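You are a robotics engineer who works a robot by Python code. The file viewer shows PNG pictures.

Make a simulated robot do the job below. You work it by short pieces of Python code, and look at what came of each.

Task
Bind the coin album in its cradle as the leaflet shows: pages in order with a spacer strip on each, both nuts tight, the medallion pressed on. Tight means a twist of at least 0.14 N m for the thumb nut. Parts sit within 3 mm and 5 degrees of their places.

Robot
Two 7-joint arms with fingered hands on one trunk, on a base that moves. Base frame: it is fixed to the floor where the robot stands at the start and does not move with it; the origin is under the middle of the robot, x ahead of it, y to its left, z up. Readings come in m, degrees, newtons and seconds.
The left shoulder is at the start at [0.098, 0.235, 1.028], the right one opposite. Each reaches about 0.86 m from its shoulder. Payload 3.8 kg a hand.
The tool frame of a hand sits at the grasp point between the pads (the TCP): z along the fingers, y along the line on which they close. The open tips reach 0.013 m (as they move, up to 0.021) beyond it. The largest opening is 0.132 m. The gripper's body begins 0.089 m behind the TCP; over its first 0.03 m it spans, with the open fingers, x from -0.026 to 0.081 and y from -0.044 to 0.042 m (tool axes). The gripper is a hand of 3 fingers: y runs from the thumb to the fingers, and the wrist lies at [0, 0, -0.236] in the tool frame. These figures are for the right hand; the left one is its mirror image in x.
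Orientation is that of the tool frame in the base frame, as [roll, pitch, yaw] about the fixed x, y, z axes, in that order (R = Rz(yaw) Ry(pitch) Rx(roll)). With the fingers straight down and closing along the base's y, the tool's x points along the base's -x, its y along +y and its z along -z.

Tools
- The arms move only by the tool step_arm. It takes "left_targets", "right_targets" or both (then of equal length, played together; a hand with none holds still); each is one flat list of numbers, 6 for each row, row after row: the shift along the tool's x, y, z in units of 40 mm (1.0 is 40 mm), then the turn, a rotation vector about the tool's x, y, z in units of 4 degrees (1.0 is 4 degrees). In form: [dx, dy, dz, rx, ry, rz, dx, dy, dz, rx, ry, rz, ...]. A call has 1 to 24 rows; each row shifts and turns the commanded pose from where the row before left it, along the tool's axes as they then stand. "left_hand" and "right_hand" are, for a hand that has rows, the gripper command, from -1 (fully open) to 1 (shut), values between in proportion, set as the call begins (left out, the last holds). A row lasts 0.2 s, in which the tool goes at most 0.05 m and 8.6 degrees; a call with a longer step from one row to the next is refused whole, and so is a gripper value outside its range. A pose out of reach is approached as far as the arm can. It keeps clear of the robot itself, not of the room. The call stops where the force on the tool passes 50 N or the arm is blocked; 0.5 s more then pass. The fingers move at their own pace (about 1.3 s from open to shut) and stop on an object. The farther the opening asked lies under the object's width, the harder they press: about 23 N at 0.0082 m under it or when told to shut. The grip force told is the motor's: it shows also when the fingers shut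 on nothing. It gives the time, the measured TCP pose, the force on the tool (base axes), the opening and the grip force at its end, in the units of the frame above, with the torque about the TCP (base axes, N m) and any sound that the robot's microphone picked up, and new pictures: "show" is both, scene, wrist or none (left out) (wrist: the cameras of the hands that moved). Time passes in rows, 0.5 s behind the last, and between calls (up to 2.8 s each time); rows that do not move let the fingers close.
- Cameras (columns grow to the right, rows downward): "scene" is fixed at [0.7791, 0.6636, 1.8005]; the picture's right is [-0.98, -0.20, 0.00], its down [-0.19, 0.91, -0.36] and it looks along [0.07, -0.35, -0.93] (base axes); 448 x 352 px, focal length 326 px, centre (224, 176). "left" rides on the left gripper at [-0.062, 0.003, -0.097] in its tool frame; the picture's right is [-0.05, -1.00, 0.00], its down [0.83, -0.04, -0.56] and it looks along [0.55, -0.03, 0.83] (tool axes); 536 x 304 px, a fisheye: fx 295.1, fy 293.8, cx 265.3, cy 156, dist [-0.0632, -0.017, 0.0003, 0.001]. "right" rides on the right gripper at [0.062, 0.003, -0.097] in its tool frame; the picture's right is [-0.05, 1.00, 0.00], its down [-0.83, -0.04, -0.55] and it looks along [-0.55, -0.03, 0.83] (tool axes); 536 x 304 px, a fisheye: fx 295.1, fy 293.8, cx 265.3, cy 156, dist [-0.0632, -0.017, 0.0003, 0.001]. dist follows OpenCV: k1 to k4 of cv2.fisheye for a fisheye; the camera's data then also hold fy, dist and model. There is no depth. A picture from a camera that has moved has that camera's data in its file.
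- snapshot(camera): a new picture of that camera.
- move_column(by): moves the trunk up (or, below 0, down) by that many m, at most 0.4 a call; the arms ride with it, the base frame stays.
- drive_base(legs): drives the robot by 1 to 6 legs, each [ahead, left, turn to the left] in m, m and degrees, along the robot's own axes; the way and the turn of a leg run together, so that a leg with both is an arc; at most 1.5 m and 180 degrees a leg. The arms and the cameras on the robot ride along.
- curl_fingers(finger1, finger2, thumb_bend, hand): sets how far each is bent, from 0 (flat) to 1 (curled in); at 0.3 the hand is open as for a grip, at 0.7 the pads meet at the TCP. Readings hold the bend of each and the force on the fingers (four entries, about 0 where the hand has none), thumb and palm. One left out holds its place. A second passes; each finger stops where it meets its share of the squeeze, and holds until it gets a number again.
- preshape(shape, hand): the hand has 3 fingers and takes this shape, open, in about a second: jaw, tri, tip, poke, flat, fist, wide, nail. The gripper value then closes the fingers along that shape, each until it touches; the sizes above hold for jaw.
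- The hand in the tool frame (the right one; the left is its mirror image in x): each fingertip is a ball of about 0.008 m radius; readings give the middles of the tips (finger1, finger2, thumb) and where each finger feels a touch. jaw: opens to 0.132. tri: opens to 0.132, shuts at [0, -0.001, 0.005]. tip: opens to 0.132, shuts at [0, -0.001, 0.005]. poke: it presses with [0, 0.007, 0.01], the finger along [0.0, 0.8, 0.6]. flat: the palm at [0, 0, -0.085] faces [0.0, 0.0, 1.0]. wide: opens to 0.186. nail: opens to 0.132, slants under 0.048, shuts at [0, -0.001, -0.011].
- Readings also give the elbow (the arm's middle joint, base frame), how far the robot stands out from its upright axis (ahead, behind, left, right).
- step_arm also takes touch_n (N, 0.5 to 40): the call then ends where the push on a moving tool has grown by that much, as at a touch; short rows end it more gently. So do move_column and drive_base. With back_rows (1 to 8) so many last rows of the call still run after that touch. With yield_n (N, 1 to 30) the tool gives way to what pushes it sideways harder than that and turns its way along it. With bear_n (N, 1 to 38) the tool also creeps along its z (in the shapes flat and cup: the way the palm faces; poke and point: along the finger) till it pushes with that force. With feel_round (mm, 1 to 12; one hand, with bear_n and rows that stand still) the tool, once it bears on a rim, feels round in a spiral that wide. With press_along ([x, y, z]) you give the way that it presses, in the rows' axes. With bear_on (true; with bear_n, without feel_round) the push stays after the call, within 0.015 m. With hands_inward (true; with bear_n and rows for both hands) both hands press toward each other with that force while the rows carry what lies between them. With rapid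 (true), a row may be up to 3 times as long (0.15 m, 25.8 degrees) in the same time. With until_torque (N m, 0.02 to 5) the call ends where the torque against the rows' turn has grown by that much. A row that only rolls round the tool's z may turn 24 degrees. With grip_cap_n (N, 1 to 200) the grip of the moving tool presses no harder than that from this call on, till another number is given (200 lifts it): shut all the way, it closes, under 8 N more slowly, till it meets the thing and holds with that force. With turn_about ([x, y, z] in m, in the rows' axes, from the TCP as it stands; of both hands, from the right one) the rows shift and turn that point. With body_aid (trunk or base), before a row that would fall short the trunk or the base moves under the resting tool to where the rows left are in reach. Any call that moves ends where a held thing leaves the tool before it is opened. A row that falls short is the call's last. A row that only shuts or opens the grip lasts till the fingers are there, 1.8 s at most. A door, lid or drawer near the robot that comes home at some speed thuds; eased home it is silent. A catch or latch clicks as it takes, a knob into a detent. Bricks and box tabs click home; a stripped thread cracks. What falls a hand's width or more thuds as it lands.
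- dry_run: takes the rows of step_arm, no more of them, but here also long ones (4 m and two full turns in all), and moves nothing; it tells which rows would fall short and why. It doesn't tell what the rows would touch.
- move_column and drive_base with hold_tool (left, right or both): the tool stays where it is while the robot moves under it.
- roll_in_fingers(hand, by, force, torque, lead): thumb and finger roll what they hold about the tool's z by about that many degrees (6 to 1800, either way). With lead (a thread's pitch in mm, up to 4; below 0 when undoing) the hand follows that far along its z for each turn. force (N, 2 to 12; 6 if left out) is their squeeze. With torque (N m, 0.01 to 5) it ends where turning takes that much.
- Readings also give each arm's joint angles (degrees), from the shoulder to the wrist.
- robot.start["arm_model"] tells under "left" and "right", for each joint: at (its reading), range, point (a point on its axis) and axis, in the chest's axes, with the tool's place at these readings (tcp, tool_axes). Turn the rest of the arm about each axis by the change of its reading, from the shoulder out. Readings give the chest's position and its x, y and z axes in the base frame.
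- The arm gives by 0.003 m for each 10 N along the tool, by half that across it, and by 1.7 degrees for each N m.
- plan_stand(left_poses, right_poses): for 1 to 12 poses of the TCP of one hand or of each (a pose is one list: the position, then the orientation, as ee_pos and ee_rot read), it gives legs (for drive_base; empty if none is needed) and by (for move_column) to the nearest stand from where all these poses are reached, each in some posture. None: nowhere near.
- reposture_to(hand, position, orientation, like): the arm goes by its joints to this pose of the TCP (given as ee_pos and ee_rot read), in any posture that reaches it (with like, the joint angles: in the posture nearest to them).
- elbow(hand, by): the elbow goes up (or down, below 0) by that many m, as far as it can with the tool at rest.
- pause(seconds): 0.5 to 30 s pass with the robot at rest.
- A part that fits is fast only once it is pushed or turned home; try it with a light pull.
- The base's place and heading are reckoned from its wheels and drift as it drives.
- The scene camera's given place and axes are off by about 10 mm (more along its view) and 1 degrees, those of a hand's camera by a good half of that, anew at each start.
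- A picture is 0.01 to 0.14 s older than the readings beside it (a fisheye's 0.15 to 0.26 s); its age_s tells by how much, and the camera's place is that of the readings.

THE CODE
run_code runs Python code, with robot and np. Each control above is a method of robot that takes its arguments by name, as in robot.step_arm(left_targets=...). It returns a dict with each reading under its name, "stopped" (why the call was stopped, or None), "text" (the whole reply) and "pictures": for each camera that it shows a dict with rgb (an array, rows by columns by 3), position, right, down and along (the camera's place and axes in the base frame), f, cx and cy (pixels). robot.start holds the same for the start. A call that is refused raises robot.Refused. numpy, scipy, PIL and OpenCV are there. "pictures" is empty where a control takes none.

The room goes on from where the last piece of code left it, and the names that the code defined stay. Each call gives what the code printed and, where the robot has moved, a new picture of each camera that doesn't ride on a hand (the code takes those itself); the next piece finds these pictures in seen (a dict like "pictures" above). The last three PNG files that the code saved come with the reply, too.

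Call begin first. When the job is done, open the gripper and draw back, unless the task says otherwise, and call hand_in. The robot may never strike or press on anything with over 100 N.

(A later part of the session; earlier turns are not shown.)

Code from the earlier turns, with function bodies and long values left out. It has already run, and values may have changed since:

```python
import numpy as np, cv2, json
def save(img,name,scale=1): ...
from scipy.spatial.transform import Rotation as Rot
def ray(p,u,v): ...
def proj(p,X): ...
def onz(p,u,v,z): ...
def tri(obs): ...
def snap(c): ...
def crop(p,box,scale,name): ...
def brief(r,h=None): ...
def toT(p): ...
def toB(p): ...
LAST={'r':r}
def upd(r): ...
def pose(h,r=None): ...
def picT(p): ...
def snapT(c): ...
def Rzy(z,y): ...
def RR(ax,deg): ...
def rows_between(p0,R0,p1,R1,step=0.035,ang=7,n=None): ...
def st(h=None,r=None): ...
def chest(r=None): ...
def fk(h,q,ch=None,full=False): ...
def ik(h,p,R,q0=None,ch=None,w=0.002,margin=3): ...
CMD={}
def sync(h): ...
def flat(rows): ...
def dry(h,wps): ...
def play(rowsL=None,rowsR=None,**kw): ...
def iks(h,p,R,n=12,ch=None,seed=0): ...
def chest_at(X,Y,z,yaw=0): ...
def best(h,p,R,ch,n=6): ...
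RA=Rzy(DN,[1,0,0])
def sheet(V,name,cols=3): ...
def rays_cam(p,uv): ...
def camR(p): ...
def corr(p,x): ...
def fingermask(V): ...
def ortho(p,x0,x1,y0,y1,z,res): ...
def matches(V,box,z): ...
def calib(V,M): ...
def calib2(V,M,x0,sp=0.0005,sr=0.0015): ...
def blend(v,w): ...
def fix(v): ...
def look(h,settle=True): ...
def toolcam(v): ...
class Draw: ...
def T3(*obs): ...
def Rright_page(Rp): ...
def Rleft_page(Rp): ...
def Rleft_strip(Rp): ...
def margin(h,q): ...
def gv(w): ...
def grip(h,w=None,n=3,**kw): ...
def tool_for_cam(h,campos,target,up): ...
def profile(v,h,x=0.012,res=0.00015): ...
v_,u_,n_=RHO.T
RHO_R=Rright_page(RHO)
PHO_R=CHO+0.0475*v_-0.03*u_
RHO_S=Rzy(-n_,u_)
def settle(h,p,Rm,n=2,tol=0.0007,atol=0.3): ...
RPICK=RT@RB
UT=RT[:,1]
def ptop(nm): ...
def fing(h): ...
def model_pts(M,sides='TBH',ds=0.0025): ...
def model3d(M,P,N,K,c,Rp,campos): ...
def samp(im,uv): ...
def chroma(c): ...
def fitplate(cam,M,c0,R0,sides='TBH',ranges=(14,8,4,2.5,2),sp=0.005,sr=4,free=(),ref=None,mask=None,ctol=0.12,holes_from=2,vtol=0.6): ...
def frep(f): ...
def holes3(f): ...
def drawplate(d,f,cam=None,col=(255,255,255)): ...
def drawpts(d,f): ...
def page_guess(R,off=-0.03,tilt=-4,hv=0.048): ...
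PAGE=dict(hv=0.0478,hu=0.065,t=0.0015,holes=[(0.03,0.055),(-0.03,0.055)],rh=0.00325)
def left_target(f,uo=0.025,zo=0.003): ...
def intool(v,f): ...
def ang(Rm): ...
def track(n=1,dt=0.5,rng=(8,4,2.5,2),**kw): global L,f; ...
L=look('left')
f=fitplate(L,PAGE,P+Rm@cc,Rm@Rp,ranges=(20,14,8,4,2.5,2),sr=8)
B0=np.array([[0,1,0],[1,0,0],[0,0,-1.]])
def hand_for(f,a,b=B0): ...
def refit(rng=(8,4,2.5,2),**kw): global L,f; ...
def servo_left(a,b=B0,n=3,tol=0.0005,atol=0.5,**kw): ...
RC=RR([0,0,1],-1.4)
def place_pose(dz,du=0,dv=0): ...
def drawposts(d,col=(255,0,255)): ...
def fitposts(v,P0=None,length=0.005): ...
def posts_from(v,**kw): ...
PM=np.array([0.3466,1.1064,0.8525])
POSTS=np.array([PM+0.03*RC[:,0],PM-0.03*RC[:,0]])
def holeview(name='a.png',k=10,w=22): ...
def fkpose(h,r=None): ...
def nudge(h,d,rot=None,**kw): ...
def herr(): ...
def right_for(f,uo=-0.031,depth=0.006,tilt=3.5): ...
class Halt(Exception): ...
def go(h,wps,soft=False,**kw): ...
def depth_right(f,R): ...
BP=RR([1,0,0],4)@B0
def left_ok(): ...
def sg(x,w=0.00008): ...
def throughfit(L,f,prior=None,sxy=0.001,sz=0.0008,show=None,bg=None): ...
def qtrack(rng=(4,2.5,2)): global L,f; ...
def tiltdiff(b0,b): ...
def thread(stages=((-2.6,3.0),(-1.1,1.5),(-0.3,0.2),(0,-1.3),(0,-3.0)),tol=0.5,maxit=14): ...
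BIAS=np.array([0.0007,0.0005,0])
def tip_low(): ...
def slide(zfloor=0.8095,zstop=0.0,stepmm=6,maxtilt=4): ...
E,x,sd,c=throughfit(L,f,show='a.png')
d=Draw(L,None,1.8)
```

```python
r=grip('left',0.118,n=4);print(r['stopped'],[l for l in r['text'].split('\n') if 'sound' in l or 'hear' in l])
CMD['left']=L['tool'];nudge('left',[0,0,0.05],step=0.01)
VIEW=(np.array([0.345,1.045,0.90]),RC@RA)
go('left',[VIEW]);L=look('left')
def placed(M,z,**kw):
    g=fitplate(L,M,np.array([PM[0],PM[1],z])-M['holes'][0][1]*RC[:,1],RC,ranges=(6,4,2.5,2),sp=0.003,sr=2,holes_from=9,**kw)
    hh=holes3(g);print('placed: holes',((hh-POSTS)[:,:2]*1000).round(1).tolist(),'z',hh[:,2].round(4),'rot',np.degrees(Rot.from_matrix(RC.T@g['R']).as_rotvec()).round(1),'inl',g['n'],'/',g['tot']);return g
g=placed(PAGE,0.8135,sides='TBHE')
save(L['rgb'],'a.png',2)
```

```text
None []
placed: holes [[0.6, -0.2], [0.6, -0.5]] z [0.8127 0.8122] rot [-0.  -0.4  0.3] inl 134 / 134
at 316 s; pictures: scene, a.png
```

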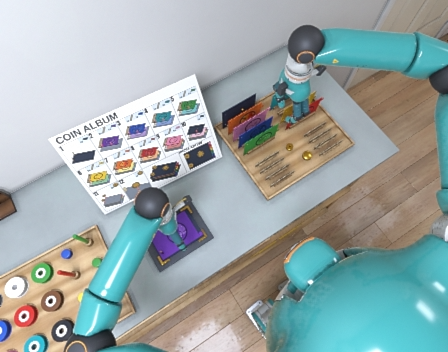

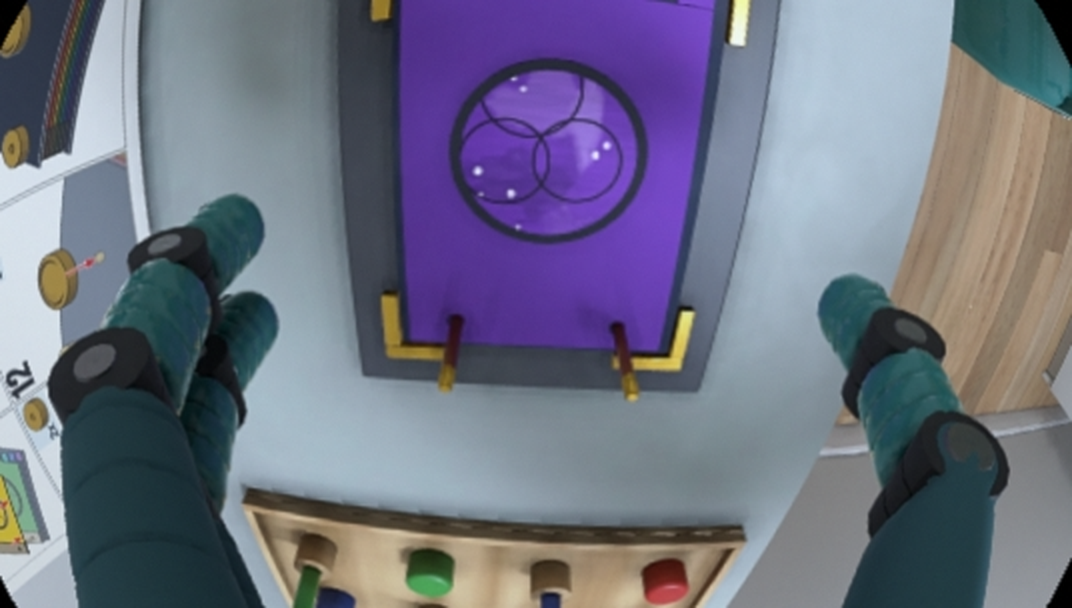

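```python
STRIPS={'L4':(0.3002,0.6700),'L3':(0.3284,0.6694),'L2':(0.3564,0.6688),'L1':(0.3842,0.6682),'R4':(0.2960,0.4686),'R3':(0.3240,0.4680),'R2':(0.3520,0.4675),'R1':(0.3801,0.4670)}
def stop_(nm): return np.array([*STRIPS[nm],0.823])
go('right',[(stop_('L4')+[0,0,0.15],RPICK),(stop_('L4')+[0,0,0.02],RPICK)],grip=gv(0.010))
v=settle('right',stop_('L4')+[0,0,0.02],RPICK);print(v['err']);st('right');print(v['tips'])
d=Draw(v,(140,20,400,240),4)
for nm in STRIPS:
    p=stop_(nm);d.line([p-0.048*UT,p+0.048*UT,p+0.048*UT-[0,0,0.018],p-0.048*UT-[0,0,0.018]],(255,255,255),True)
d.save('a.png')
```

```text
(array([-1.2, -0.1, -0.3]), array([-0.04,  0.46,  0.06]))
right p [0.3015 0.6702 0.8436] z [ 0.009 -0.    -1.   ] y [-1.     0.023 -0.009] F [-0.4  0.5  1. ] w 0.0107 gf 0.0 q [83.1, 57.4, -86.8, 113.7, -99.4, 71.9, 76.3] stop: None
[[ 0.0119  0.0132  0.0048]
 [-0.0124  0.0131  0.005 ]
 [ 0.0004 -0.0144  0.0035]]
at 321 s; pictures: scene, a.png
```

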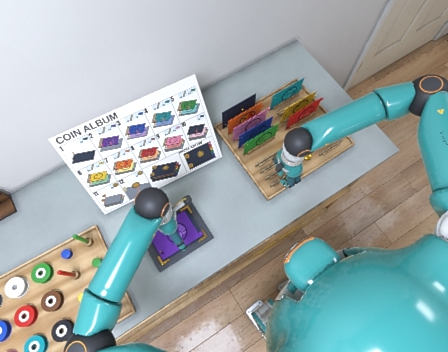

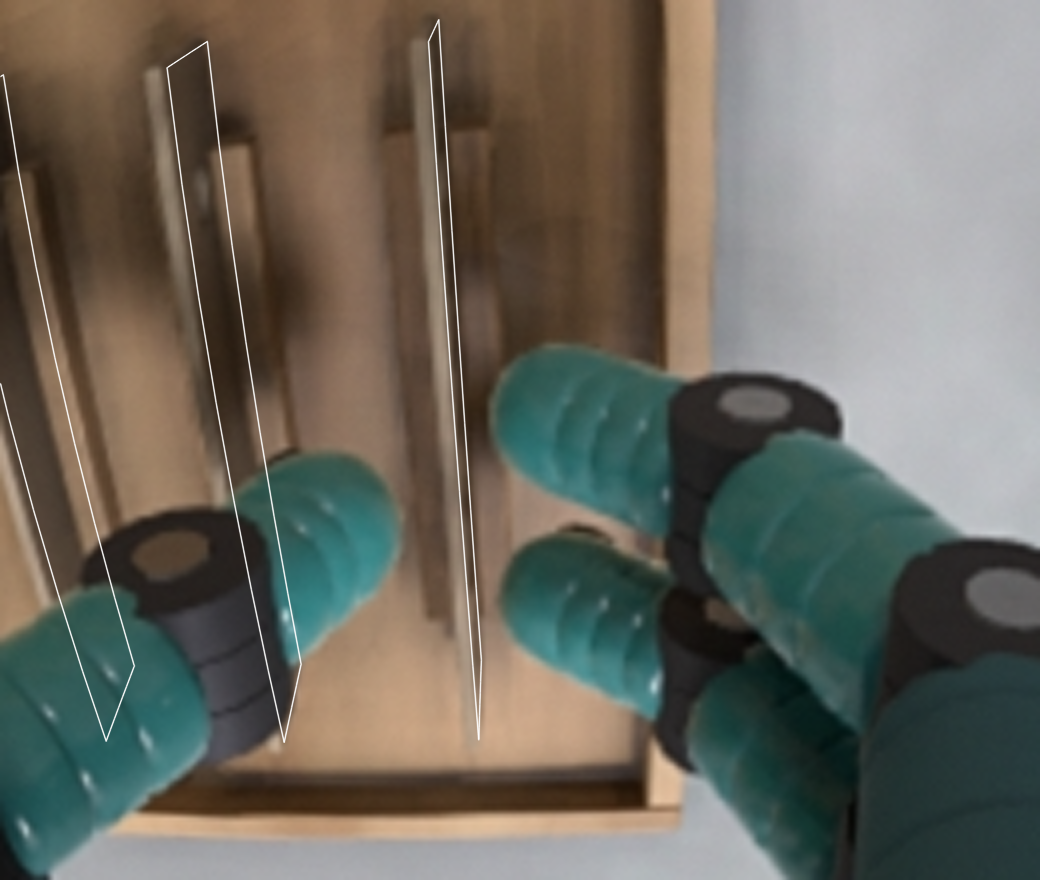

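```python
ps=np.array([0.3014,0.6702,0.8228])
r=go('right',[(ps+[0,0,0.004],RPICK)],step=0.005,touch_n=2.5,soft=True,check=False)
r=go('right',[(ps,RPICK)],step=0.001,touch_n=2,soft=True,check=False);fing('right');print(r.get('right_touch'))
v1=look('right');print(v1['tool'][0])
r=grip('right',None,n=4);fing('right');print(r.get('right_touch'),toT(r['right_mean force']))
v2=look('right');print(v2['tool'][0])
save(np.hstack([Draw(v,(150,20,390,260),2.6).im for v in(v1,v2)]),'a.png')
```

```text
right w 0.0089 gf 0.1 ff [0.1, 0.0, 0.0, 0.0, 0.8, 0.1] tips [[0.0119, 0.0132, 0.0048], [-0.0124, 0.0131, 0.005], [0.0004, -0.0144, 0.0035]] F [0.6 0.5 0.1]
[None, None, [0.0003, -0.0119, 0.0063]]
[0.3003 0.6698 0.822 ]
right w 0.0054 gf 5.0 ff [2.3, 1.7, 0.0, 0.0, 2.6, 0.0] tips [[0.0112, 0.008, 0.0053], [-0.0119, 0.0094, 0.0045], [0.0001, -0.0083, 0.003]] F [-1.6 -0.8  5. ]
[[0.0125, 0.0049, 0.0114], [-0.0124, 0.005, 0.0112], [-0.0001, -0.0054, 0.0084]] [-0.904  -0.1352  2.45  ]
[0.2997 0.6707 0.8236]
at 326 s; pictures: scene, a.png
```

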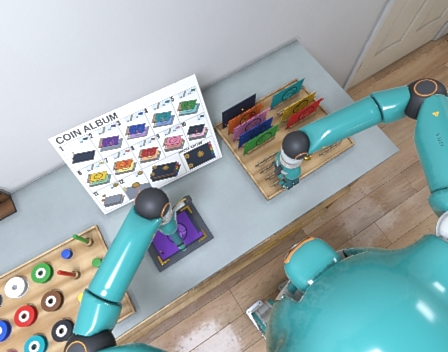

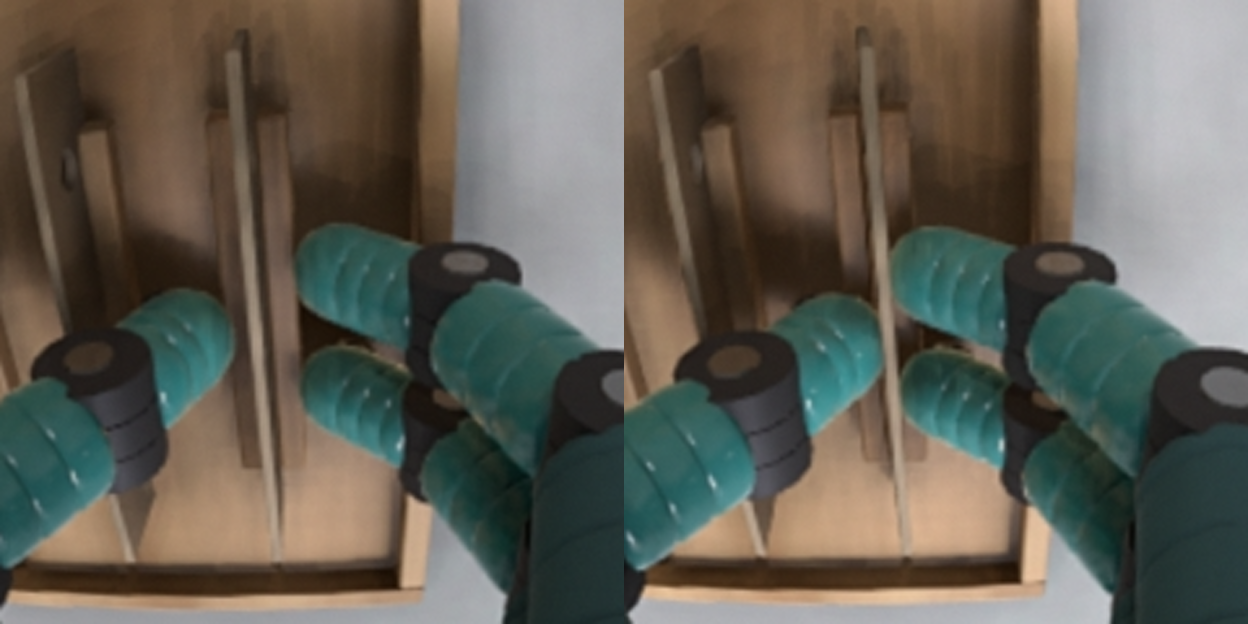

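```python
ims=[]
for dz in(0.002,0.002,0.004):
    r=nudge('right',[0,0,dz],step=0.001);v=look('right');fing('right');print(v['tool'][0],LAST['r'].get('right_touch'));ims.append(Draw(v,(190,20,350,260),2.6).im)
save(np.hstack(ims),'a.png')
```

```text
right w 0.0036 gf 12.3 ff [4.4, 4.7, 0.0, 0.0, 5.9, 0.1] tips [[0.0121, 0.007, 0.0048], [-0.0123, 0.0073, 0.0043], [-0.0003, -0.0074, 0.0024]] F [-1.9  0.5  2.1]
[0.299  0.6699 0.8238] [[0.0115, 0.0035, 0.0098], [-0.0113, 0.004, 0.0102], [-0.0001, -0.0004, 0.0032]]
pose error [-0.002  -0.0003 -0.0031] 0.5099018891296198
right w 0.0005 gf 23.0 ff [8.3, 9.9, 0.1, 0.1, 16.2, 0.1] tips [[0.0121, 0.0081, 0.0049], [-0.0122, 0.0066, 0.0058], [-0.0005, -0.0075, 0.003]] F [-1.9  1.5 -2.6]
[0.3004 0.6695 0.8248] [[0.0111, 0.0047, 0.0099], [-0.0122, 0.0039, 0.0103], [0.0005, -0.0036, 0.0078]]
right w 0.0001 gf 23.0 ff [7.9, 9.3, 0.0, 0.0, 16.5, 0.0] tips [[0.0121, 0.0081, 0.0049], [-0.0122, 0.0066, 0.0058], [-0.0005, -0.0075, 0.003]] F [-1.1  0.4 -4.4]
[0.3004 0.6701 0.8283] [[0.0107, 0.0042, 0.0097], [-0.0117, 0.0036, 0.0106], [0.0006, -0.0043, 0.008]]
at 331 s; pictures: scene, a.png
```

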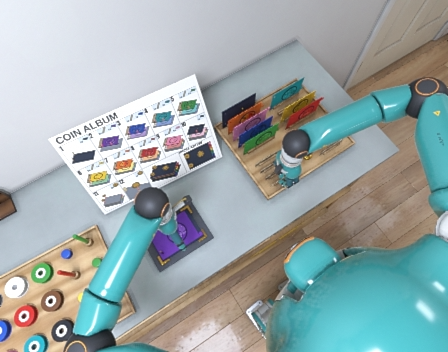

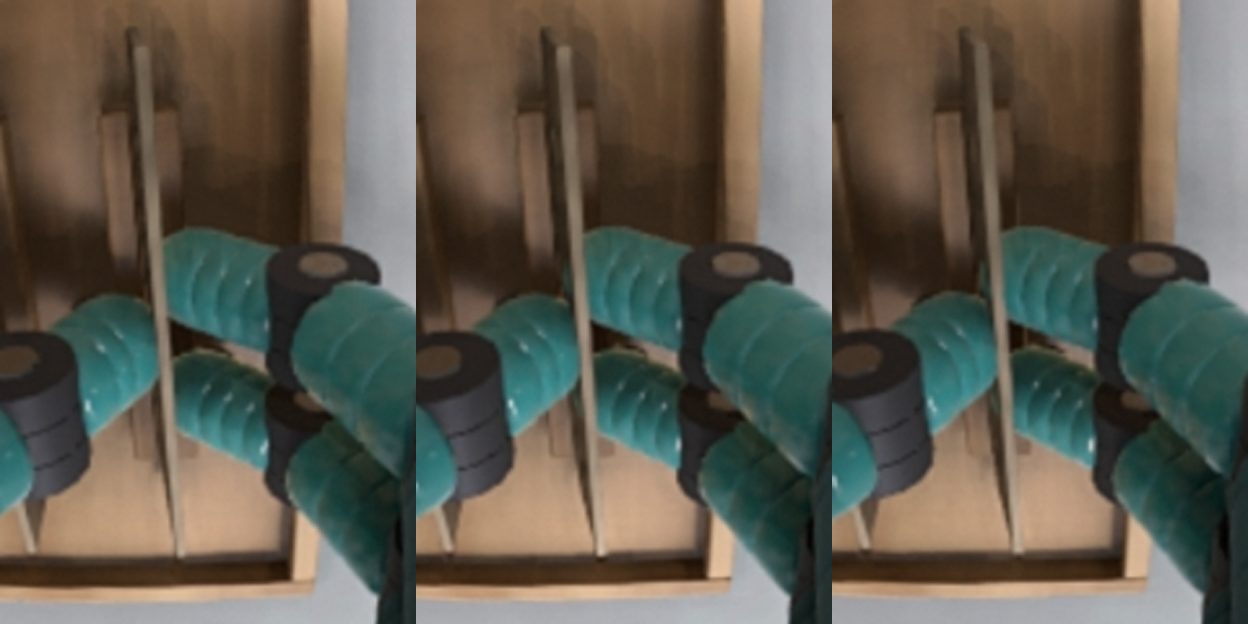

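```python
for dz in(-0.002,-0.002,-0.0015):
    r=nudge('right',[0,0,dz],step=0.001);upd(robot.pause(seconds=0.5));print(toT(LAST['r']['right_mean force']),pose('right')[0])
r=grip('right',0.012,n=3);fing('right')
v=look('right');CMD['right']=v['tool'];go('right',[(stop_('L4')+[0.001,0,0.02],RPICK)],step=0.005)
v=look('right');print(v['tool'][0])
d=Draw(v,(140,20,400,240),4)
for nm in STRIPS:
    p=stop_(nm)+[0.001,0,0];d.line([p-0.048*UT,p+0.048*UT,p+0.048*UT-[0,0,0.018],p-0.048*UT-[0,0,0.018]],(255,255,255),True)
d.save('a.png')
```

```text
pose error [-0.0004 -0.0005 -0.003 ] 0.4123105133080104
[-0.4431  0.5336 -4.58  ] [0.301  0.6697 0.8258]
[-0.7627 -0.1198  0.27  ] [0.301  0.6697 0.8254]
[-0.0536 -0.3399  2.88  ] [0.301  0.6697 0.8253]
right w 0.0121 gf 0.1 ff [0.1, 0.0, 0.1, 0.0, 0.1, 0.0] tips [[0.0124, 0.0138, 0.0047], [-0.0114, 0.0143, 0.0043], [0.0003, -0.0147, 0.004]] F [-0.2 -0.1 -0.6]
[0.3007 0.669  0.8427]
at 338 s; pictures: scene, a.png
```

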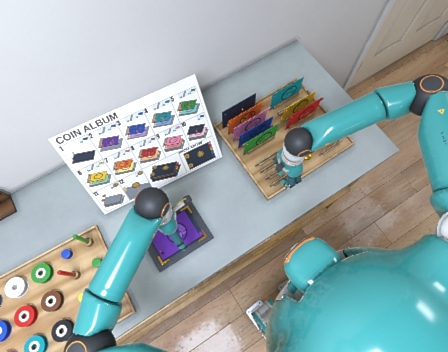

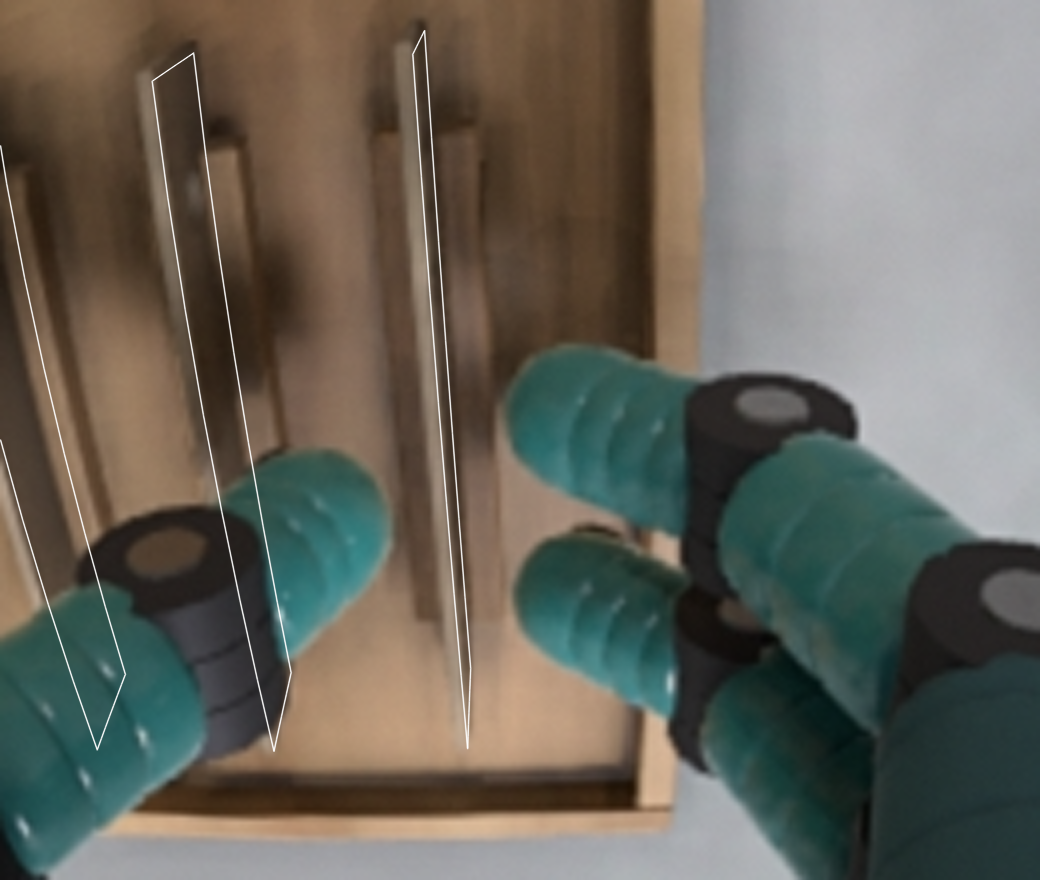

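```python
ps=np.array([0.3016,0.6695,0.8243])
CMD['right']=v['tool'];r=go('right',[(ps,RPICK)],step=0.004,touch_n=2.5,soft=True,check=False,grip=gv(0.009));v=look('right');print(v['tool'][0]);fing('right')
r=grip('right',None,n=4,grip_cap_n=3.5);v=look('right');fing('right');print(v['tool'][0],LAST['r'].get('right_touch'));ims=[Draw(v,(200,20,330,260),2.4).im]
for dz in(0.003,0.003,0.004):
    r=nudge('right',[0,0,dz],step=0.001);v=look('right');fing('right');print(v['tool'][0],LAST['r'].get('right_touch'),toT(LAST['r']['right_mean force']).round(1));ims.append(Draw(v,(200,20,330,260),2.4).im)
    if LAST['r']['right_mean force'][2]<-2.5: break
save(np.hstack(ims),'a.png')
```

```text
[0.3012 0.6708 0.8261]
right w 0.0094 gf 0.1 ff [0.0, 0.0, 0.0, 0.0, 0.0, 0.1] tips [[0.0117, 0.012, 0.005], [-0.0121, 0.0128, 0.0061], [0.0005, -0.0131, 0.0043]] F [-0.3  0.3  1. ]
right w 0.0001 gf 3.3 ff [3.2, 2.9, 0.1, 0.0, 4.3, 0.1] tips [[0.0113, 0.0076, 0.006], [-0.0119, 0.007, 0.0051], [0.0001, -0.0078, 0.0045]] F [-1.   0.8  2. ]
[0.3014 0.6705 0.8252] [[0.0118, 0.0029, 0.0075], [-0.0121, 0.0021, 0.007], [-0.0004, -0.0026, 0.005]]
right w 0.0001 gf 3.3 ff [2.1, 2.0, 0.0, 0.0, 4.1, 0.0] tips [[0.0113, 0.0076, 0.006], [-0.0119, 0.007, 0.0051], [-0.0007, -0.0084, 0.0046]] F [1.1 0.6 0.4]
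[0.3016 0.67   0.8293] [[0.0126, -0.0002, 0.0051], [-0.0126, -0.0001, 0.0057], [0.0, -0.0021, 0.004]] [ 0.2  0.1 -0.2]
right w 0.0001 gf 3.3 ff [2.1, 2.1, 0.0, 0.1, 4.1, 0.0] tips [[0.0113, 0.0076, 0.006], [-0.0119, 0.007, 0.0051], [-0.0007, -0.0084, 0.0046]] F [ 0.3  1.3 -0.7]
[0.3014 0.6704 0.83  ] [[0.0116, 0.0004, 0.0048], [-0.0116, -0.0006, 0.0045], [0.0, -0.0011, 0.0042]] [-0.2 -0.2  0.1]
right w 0.0001 gf 3.2 ff [2.0, 2.1, 0.1, 0.0, 4.2, 0.0] tips [[0.0113, 0.0076, 0.006], [-0.0119, 0.007, 0.0051], [-0.0007, -0.0084, 0.0046]] F [-0.1  0.1  0.8]
[0.3006 0.6702 0.8348] [[0.012, -0.0001, 0.0061], [-0.0121, -0.0001, 0.0044], [0.0003, -0.0017, 0.0051]] [ 0.  -0.4 -0.2]
at 347 s; pictures: scene, a.png
```

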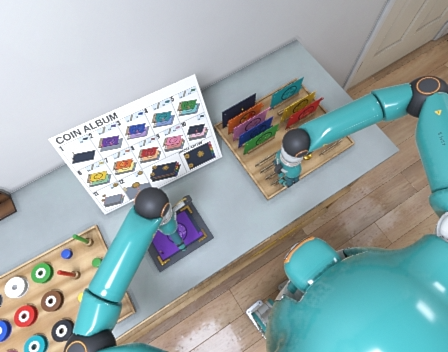

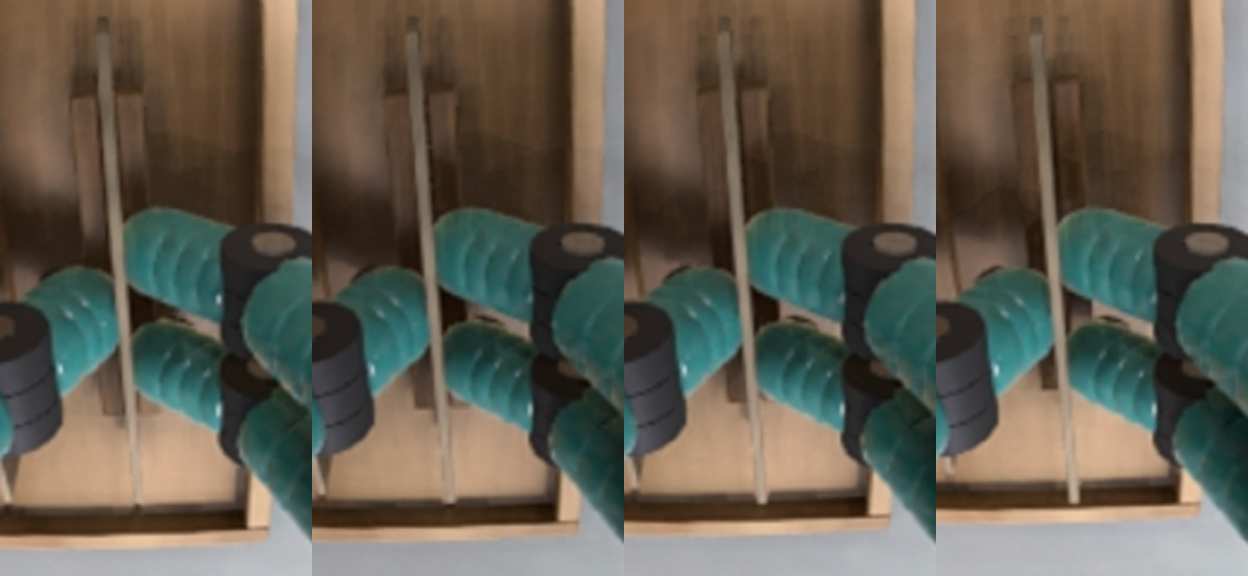

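```python
STRIP=dict(hv=0.048,hu=0.009,t=0.002,holes=[(0.03,0.0),(-0.03,0.0)],rh=0.00325)
nudge('right',[0,0,0.02],step=0.004)
CS=PHO_R-0.011*v_
go('left',[([0.33,1.02,0.98],None),(CS+0.075*n_,RHO_S)],step=0.03,grip=-1)
go('right',[([0.30,0.68,0.97],RPICK),(PHO_R+0.05*v_,RHO_R),(PHO_R,RHO_R)],step=0.02,ang=5);fing('right')
go('left',[(CS+0.04*n_,RHO_S)],step=0.02);st()
def strip_guess(R,zo=0.011):
    P,Rm=R['tool'];Rp=np.column_stack([-Rm[:,0],Rm[:,2],Rm[:,1]]);return P+zo*Rm[:,2]-0.001*Rm[:,1],Rp
R=look('right');L=look('left',False);c0,R0=strip_guess(R);f=dict(c=c0,R=R0,M=STRIP)
d=Draw(L,None,2.2);drawplate(d,f);d.save('a.png');d2=Draw(R,(130,0,420,304),2);drawplate(d2,f);d2.save('b.png')
```

```text
right w 0.0001 gf 3.5 ff [1.8, 1.8, 0.1, 0.1, 3.7, 0.1] tips [[0.0113, 0.0076, 0.006], [-0.0119, 0.007, 0.0051], [0.0001, -0.008, 0.0044]] F [-0.6  0.8  0. ]
left p [0.3068 0.8329 1.0162] z [ 0.454 -0.545 -0.705] y [ 0.768  0.64  -0.001] F [-0.9  0.2 -1.4] w 0.1321 gf 0.0 q [62.4, 47.5, -44.7, 136.1, -127.3, 77.0, -49.0] stop: None
right p [0.3289 0.8055 0.9929] z [-0.455  0.542 -0.707] y [-0.456  0.54   0.707] F [ 0.1 -0.6 -0.4] w 0.0001 gf 3.5 q [87.1, 46.5, -73.0, 80.9, -46.1, 78.9, 95.7] stop: None
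at 357 s; pictures: scene, a.png, b.png
```

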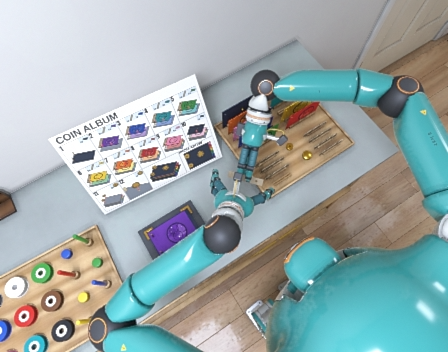

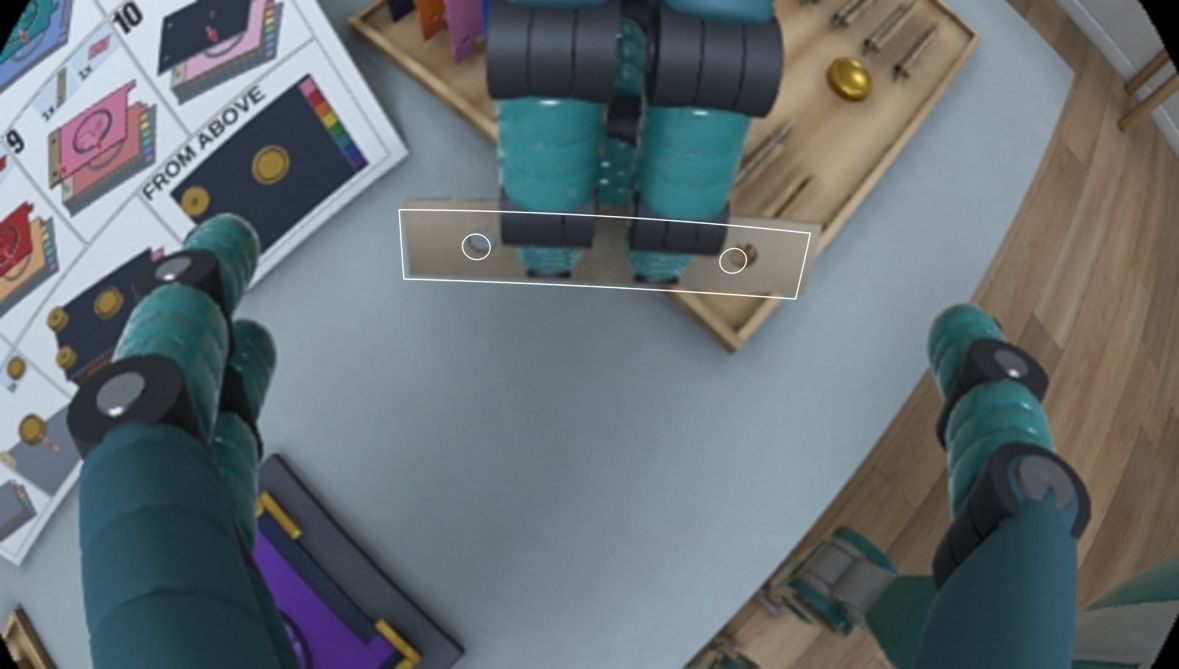

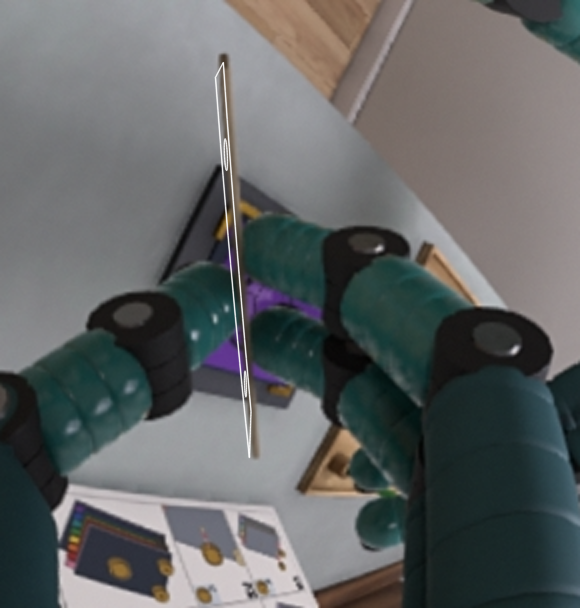

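```python
DS=np.array([0.0,0.06,-0.02]);PHS_R=PHO_R+DS;CS=PHS_R-0.010*v_
go('left',[(CS+0.03*n_+[0,0,0.02],RHO_S)],step=0.02);go('right',[(PHS_R,RHO_R)],step=0.015);go('left',[(CS+0.03*n_,RHO_S)],step=0.01)
STRIP['hu']=0.010
R=look('right');L=look('left',False);c0,R0=strip_guess(R,0.010)
SREF=np.array([135,127,108.])
f=fitplate(L,STRIP,c0,R0,sides='TBHE',ranges=(7,4,2.5,2),sp=0.002,sr=(4,1,2),free=('hv','hu','rh'),ref=SREF,ctol=0.06,holes_from=1);frep(f);print(intool(R,f))
d=Draw(L,(150,70,420,180),4.5);drawplate(d,f);drawpts(d,f);d.save('a.png');d2=Draw(R,(200,0,320,304),2);drawplate(d2,f);d2.save('b.png')
```

```text
fit d(mm) [-2.4 -1.8  1.7] deg [-4.6 -1.1 -0.8] extra [-1.12 -0.57 -0.01] inl 86 / 95 [14, 14] rms 0.29 sd [0.1 0.1 0.3] [1.2 0.3 0.2]
(array([0.0024, 0.0007, 0.0082]), array([[-0.9997, -0.0142,  0.0191],
       [ 0.0202, -0.0803,  0.9966],
       [-0.0126,  0.9967,  0.0806]]))
at 361 s; pictures: scene, a.png, b.png
```

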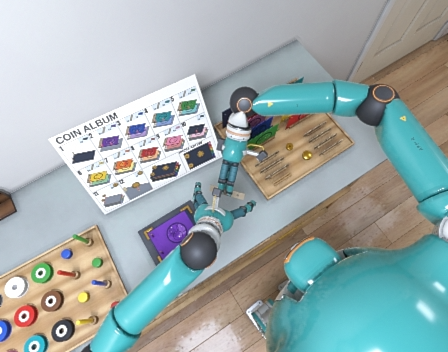

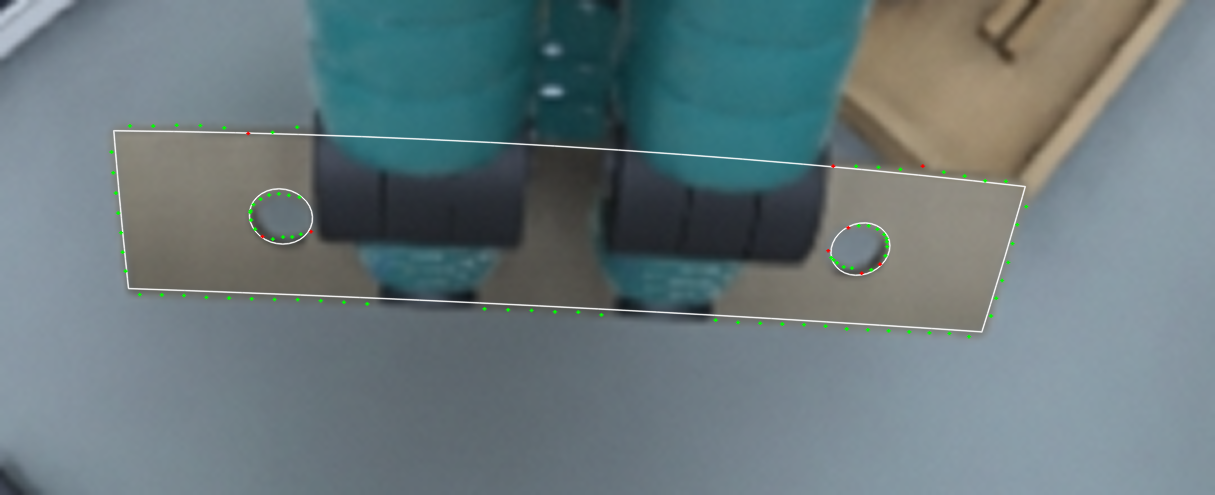

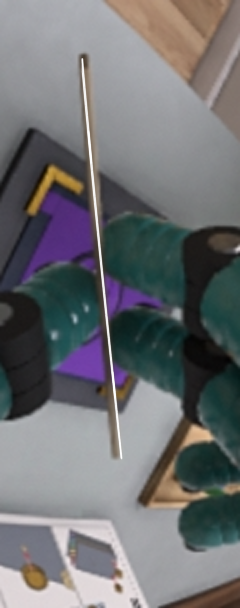

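```python
STRIP=dict(hv=0.0476,hu=0.0096,t=0.002,holes=[(0.03,0.0),(-0.03,0.0)],rh=0.00325)
SK=dict(sides='TBHE',sp=0.002,sr=(2,1.5,2),ref=SREF,ctol=0.06)
f=fitplate(L,STRIP,f['c'],f['R'],ranges=(4,2.5,2),holes_from=0,**SK);frep(f);print(intool(R,f))
AS=np.array([0,0.002,0.0012])
grip('left',0.114,n=2)
servo_left(AS+[0,0,0.012],BP,n=1,rng=(6,4,2.5,2),holes_from=1,**SK);servo_left(AS,BP,n=4,rng=(6,4,2.5,2),holes_from=1,**SK);fing('left');fing('right')
R=look('right',False);print(intool(R,f))
d=Draw(L,(100,60,460,220),3.4);drawplate(d,f);drawpts(d,f);d.save('a.png');d2=Draw(R,(130,0,420,304),2);drawplate(d2,f);d2.save('b.png')
```

```text
fit d(mm) [-0.3  0.7 -1.3] deg [-0.2 -0.5 -0.3] extra [] inl 80 / 90 [12, 14] rms 0.31 sd [0.1 0.1 0.2] [0.4 0.4 0.3]
(array([ 0.0026, -0.0007,  0.0088]), array([[-0.9994, -0.0202,  0.0282],
       [ 0.0297, -0.0828,  0.9961],
       [-0.0178,  0.9964,  0.0833]]))
servo: in hand [-0.3  1.1 13.7] [1.7 1.8 0.9] inl 68 [4, 15] rms 0.25
servo: in hand [-0.2  1.9  1.1] [ 0.3  1.2 -0.1] inl 69 [0, 19] rms 0.23
left w 0.1139 gf 0.0 ff [0.1, 0.0, 0.0, 0.1, 0.0, 0.1] tips [[-0.0124, 0.0654, 0.0046], [0.0111, 0.0645, 0.0045], [0.0002, -0.0666, 0.0038]] F [-0.7  0.6  0. ]
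right w 0.0001 gf 3.5 ff [1.9, 2.3, 0.0, 0.0, 4.2, 0.0] tips [[0.0113, 0.0076, 0.006], [-0.0114, 0.0067, 0.0059], [0.0007, -0.0096, 0.0036]] F [ 0.2 -0.5  0.1]
(array([ 0.0021, -0.0012,  0.0089]), array([[-0.9999,  0.0024, -0.0131],
       [-0.0132, -0.0769,  0.997 ],
       [ 0.0014,  0.997 ,  0.0769]]))
at 369 s; pictures: scene, a.png, b.png
```

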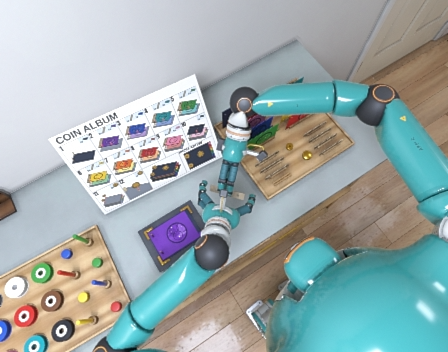

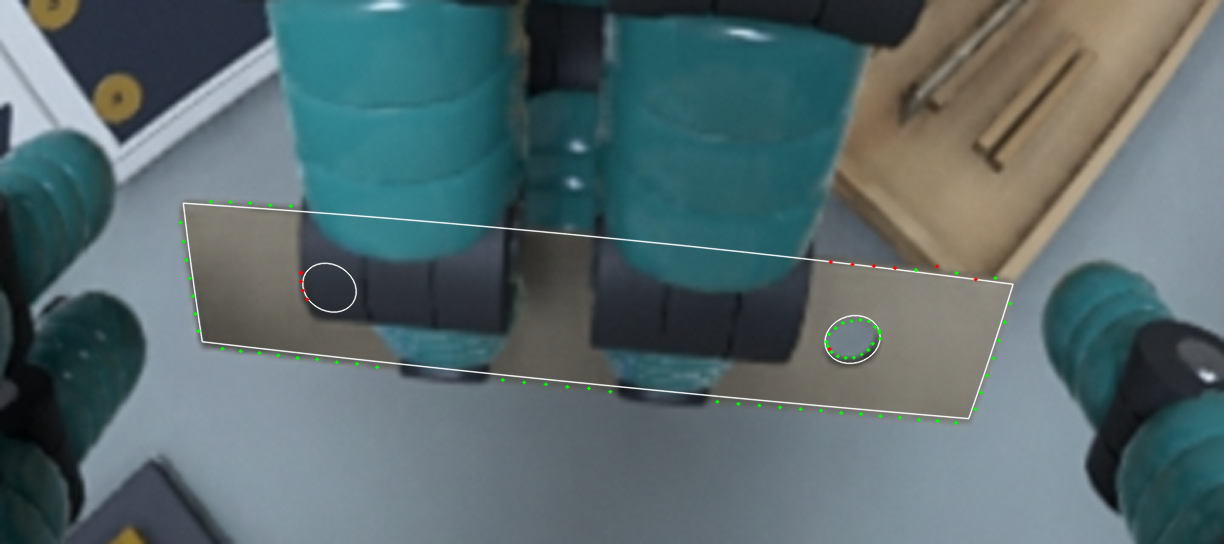

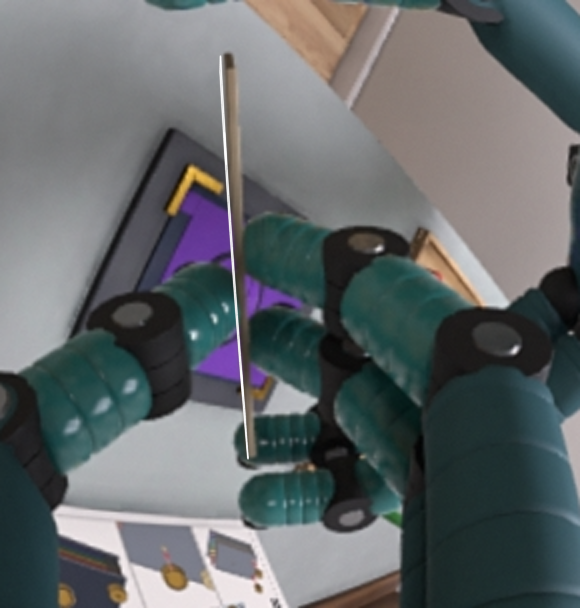

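```python
CMD['left']=L['tool'];nudge('left',L['tool'][1][:,2]*0.0012)
r=grip('left',None,n=6,grip_cap_n=6);fing('left');fing('right');print(r['left_touch'])
track(2,1.0,rng=(6,4,2.5,2),holes_from=1,**SK)
R=look('right',False)
d=Draw(L,(100,60,460,220),3);drawplate(d,f);d.save('a.png');d2=Draw(R,(130,0,420,304),1.6);d2.save('b.png')
```

```text
left w 0.0902 gf 5.9 ff [2.6, 3.9, 0.1, 0.0, 5.3, 0.0] tips [[-0.0117, 0.0534, 0.0051], [0.0122, 0.0533, 0.0049], [0.0002, -0.0542, 0.0037]] F [0.9 0.1 1. ]
right w 0.0001 gf 3.2 ff [2.3, 2.2, 0.0, 0.0, 3.9, 0.1] tips [[0.0113, 0.0076, 0.006], [-0.0115, 0.0059, 0.0057], [0.0007, -0.0096, 0.0036]] F [-1.6 -1.1  0.7]
[[-0.0064, 0.0482, 0.0053], [0.0108, 0.047, 0.0049], [0.0006, -0.0477, -0.0057]]
in hand [ 0.2  0.3 -1.4] [0.4 5.6 1.5] inl 65 [0, 18] w 0.0902 ff [2.6, 3.8, 0.0, 0.1, 5.3, 0.1] touch z [0.0051, 0.0053, -0.0058]
in hand [ 0.3  0.4 -1.4] [0.4 5.8 1.6] inl 64 [0, 18] w 0.0902 ff [2.6, 3.9, 0.0, 0.0, 5.3, 0.0] touch z [0.0046, 0.0045, -0.0048]
at 375 s; pictures: scene, a.png, b.png
```

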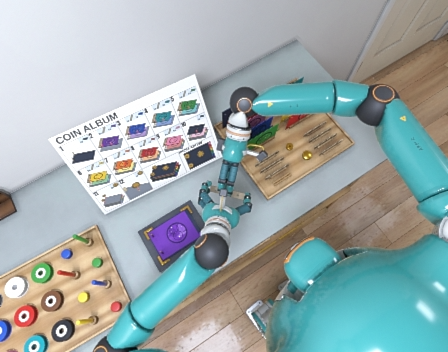

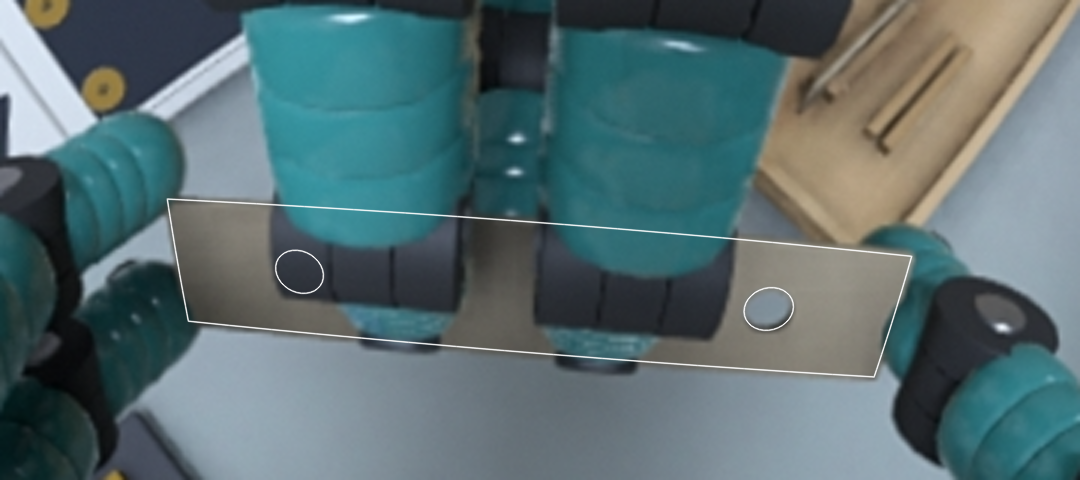

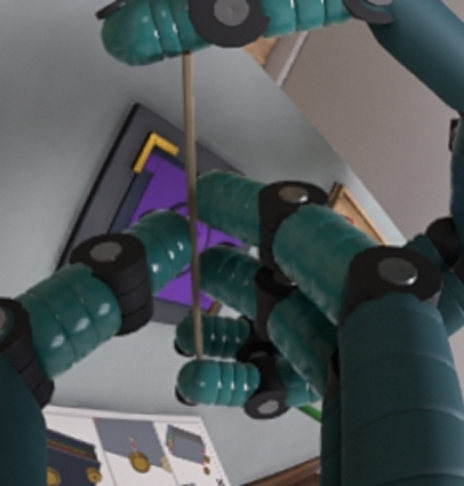

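```python
r=grip('left',0.112,n=3);refit((6,4,2.5,2),holes_from=1,**SK);print(intool(L,f)[0]*1000,ang(intool(L,f)[1]))
AS=np.array([-0.001,0.001,0.0003]);BS=RR([1,0,0],3)@B0
servo_left(AS,BS,n=3,rng=(6,4,2.5,2),holes_from=1,**SK);fing('left')
r=grip('left',None,n=6,grip_cap_n=6);fing('left');fing('right');print(r['left_touch'])
track(2,1.0,rng=(6,4,2.5,2),holes_from=1,**SK);print(LAST['r']['left_touch'])
```

```text
[-0.1797  1.1224 -1.0355] [0.4 5.7 0.2]
servo: in hand [-0.9  0.1 -0.6] [-1.3 -1.1 -0.9] inl 75 [8, 14] rms 0.28
left w 0.1107 gf 0.1 ff [0.1, 0.1, 0.1, 0.0, 0.0, 0.0] tips [[-0.0123, 0.0642, 0.0051], [0.0121, 0.0638, 0.0053], [-0.0005, -0.0651, 0.0038]] F [ 0.1  0.6 -0.1]
left w 0.0835 gf 6.4 ff [31.4, 31.0, 0.1, 0.1, 6.0, 0.1] tips [[-0.0115, 0.0476, 0.0054], [0.012, 0.0487, 0.0065], [-0.0002, -0.053, 0.0038]] F [-1.1 -1.   0.3]
right w 0.0001 gf 3.3 ff [1.9, 1.9, 0.2, 0.0, 3.5, 0.0] tips [[0.0122, 0.0063, 0.0063], [-0.012, 0.0057, 0.0046], [0.0007, -0.0096, 0.0036]] F [ 0.6  1.4 -0.2]
[[-0.0098, 0.0482, 0.0044], [0.0099, 0.0483, 0.0041], [0.0003, -0.0469, -0.0012]]
in hand [-0.3  1.1  0. ] [-0.5  2.9 -0.5] inl 54 [7, 12] w 0.0835 ff [31.4, 31.0, 0.0, 0.0, 6.1, 0.1] touch z [0.004, 0.0044, -0.0015]
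in hand [-0.2  1.1  0.1] [-0.6  2.9 -0.5] inl 54 [7, 12] w 0.0835 ff [31.6, 30.8, 0.0, 0.0, 6.0, 0.0] touch z [0.0038, 0.0041, -0.0017]
[[-0.0105, 0.0483, 0.0038], [0.0103, 0.048, 0.0041], [0.0004, -0.0464, -0.0017]]
at 385 s; pictures: scene
```

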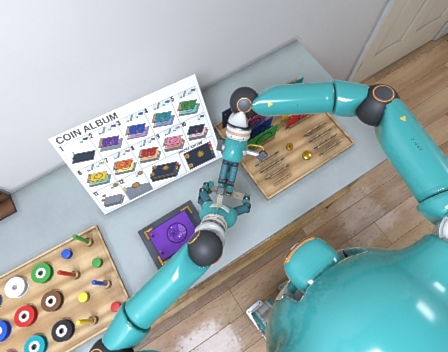

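```python
r=grip('left',0.110,n=3);fing('right');refit((6,4,2.5,2),holes_from=1,**SK);print(intool(L,f)[0]*1000,ang(intool(L,f)[1]))
AS=np.array([-0.0003,0.001,0.0012]);BS=RR([1,0,0],3.5)@B0
servo_left(AS,BS,n=3,rng=(6,4,2.5,2),holes_from=1,**SK);fing('left')
r=grip('left',None,n=6,grip_cap_n=2.5);fing('left');fing('right');print(r['left_touch'])
track(3,1.0,rng=(6,4,2.5,2),holes_from=1,**SK);print(LAST['r']['left_touch']);fing('left')
```

```text
right w 0.0001 gf 4.1 ff [1.2, 1.2, 0.0, 0.0, 2.5, 0.1] tips [[0.0127, 0.0054, 0.0056], [-0.0122, 0.0058, 0.004], [-0.0001, -0.0072, 0.0036]] F [-2.2 -1.7  0. ]
[-0.5332 -3.1863  1.3196] [-1.5  1.8  1.8]
servo: in hand [0.1 2.3 1.9] [ 0.4 -1.9  3.2] inl 24 [0, 0] rms 0.16
left w 0.11 gf 0.0 ff [0.2, 1.4, 0.0, 0.0, 0.0, 0.0] tips [[-0.0119, 0.0628, 0.0046], [0.0119, 0.0634, 0.0053], [0.0007, -0.0636, 0.0035]] F [ 1.2  1.1 -0.9]
left w 0.1061 gf 2.4 ff [0.6, 1.3, 0.1, 0.0, 0.0, 0.1] tips [[-0.0119, 0.0591, 0.0045], [0.0126, 0.062, 0.0053], [-0.0005, -0.0591, 0.0047]] F [1.1 0.9 0.1]
right w 0.0001 gf 3.4 ff [1.0, 1.9, 0.0, 0.1, 2.7, 0.0] tips [[0.0127, 0.0054, 0.0056], [-0.0118, 0.0066, 0.0048], [0.0004, -0.0084, 0.0045]] F [-1.  -0.4  0.1]
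[[-0.0047, 0.0581, 0.0053], [0.0106, 0.0554, 0.0048], None]
in hand [ 1.7 -1.3  5. ] [ 1.6 -1.5  2.1] inl 26 [5, 0] w 0.1061 ff [0.6, 1.3, 0.1, 0.0, 0.1, 0.1] touch z [0.0043, 0.0054, None]
in hand [ 1.8 -1.7  5.1] [ 1.1 -2.6  1.3] inl 27 [3, 0] w 0.1061 ff [0.6, 1.4, 0.1, 0.1, 0.1, 0.0] touch z [0.0044, 0.0042, None]
in hand [ 1.7 -1.7  5. ] [ 0.7 -3.1  1. ] inl 26 [3, 0] w 0.1061 ff [0.6, 1.3, 0.0, 0.0, 0.1, 0.0] touch z [0.005, 0.0054, None]
[[-0.0055, 0.0585, 0.005], [0.0106, 0.0556, 0.0054], None]
left w 0.1061 gf 1.9 ff [0.6, 1.3, 0.0, 0.0, 0.1, 0.0] tips [[-0.0119, 0.0591, 0.0045], [0.0126, 0.062, 0.0053], [-0.0005, -0.0591, 0.0047]] F [ 0.6  1.3 -0.2]
at 401 s; pictures: scene
```

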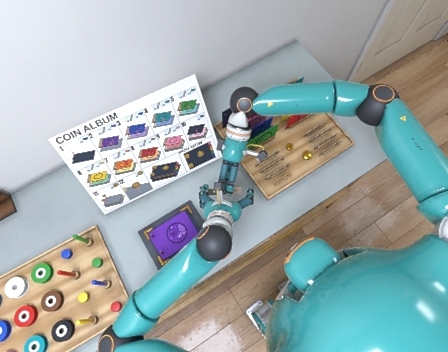

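```python
R=look('right',False);print(LAST['r']['right_touch'])
d=Draw(L,(100,60,460,220),3);drawplate(d,f);d.save('a.png');d2=Draw(R,(130,0,420,304),2);d2.save('b.png')
```

```text
[[0.0114, -0.0016, 0.0055], [-0.0123, -0.0011, 0.0047], [-0.0004, -0.0034, 0.0042]]
at 403 s; pictures: a.png, b.png
```

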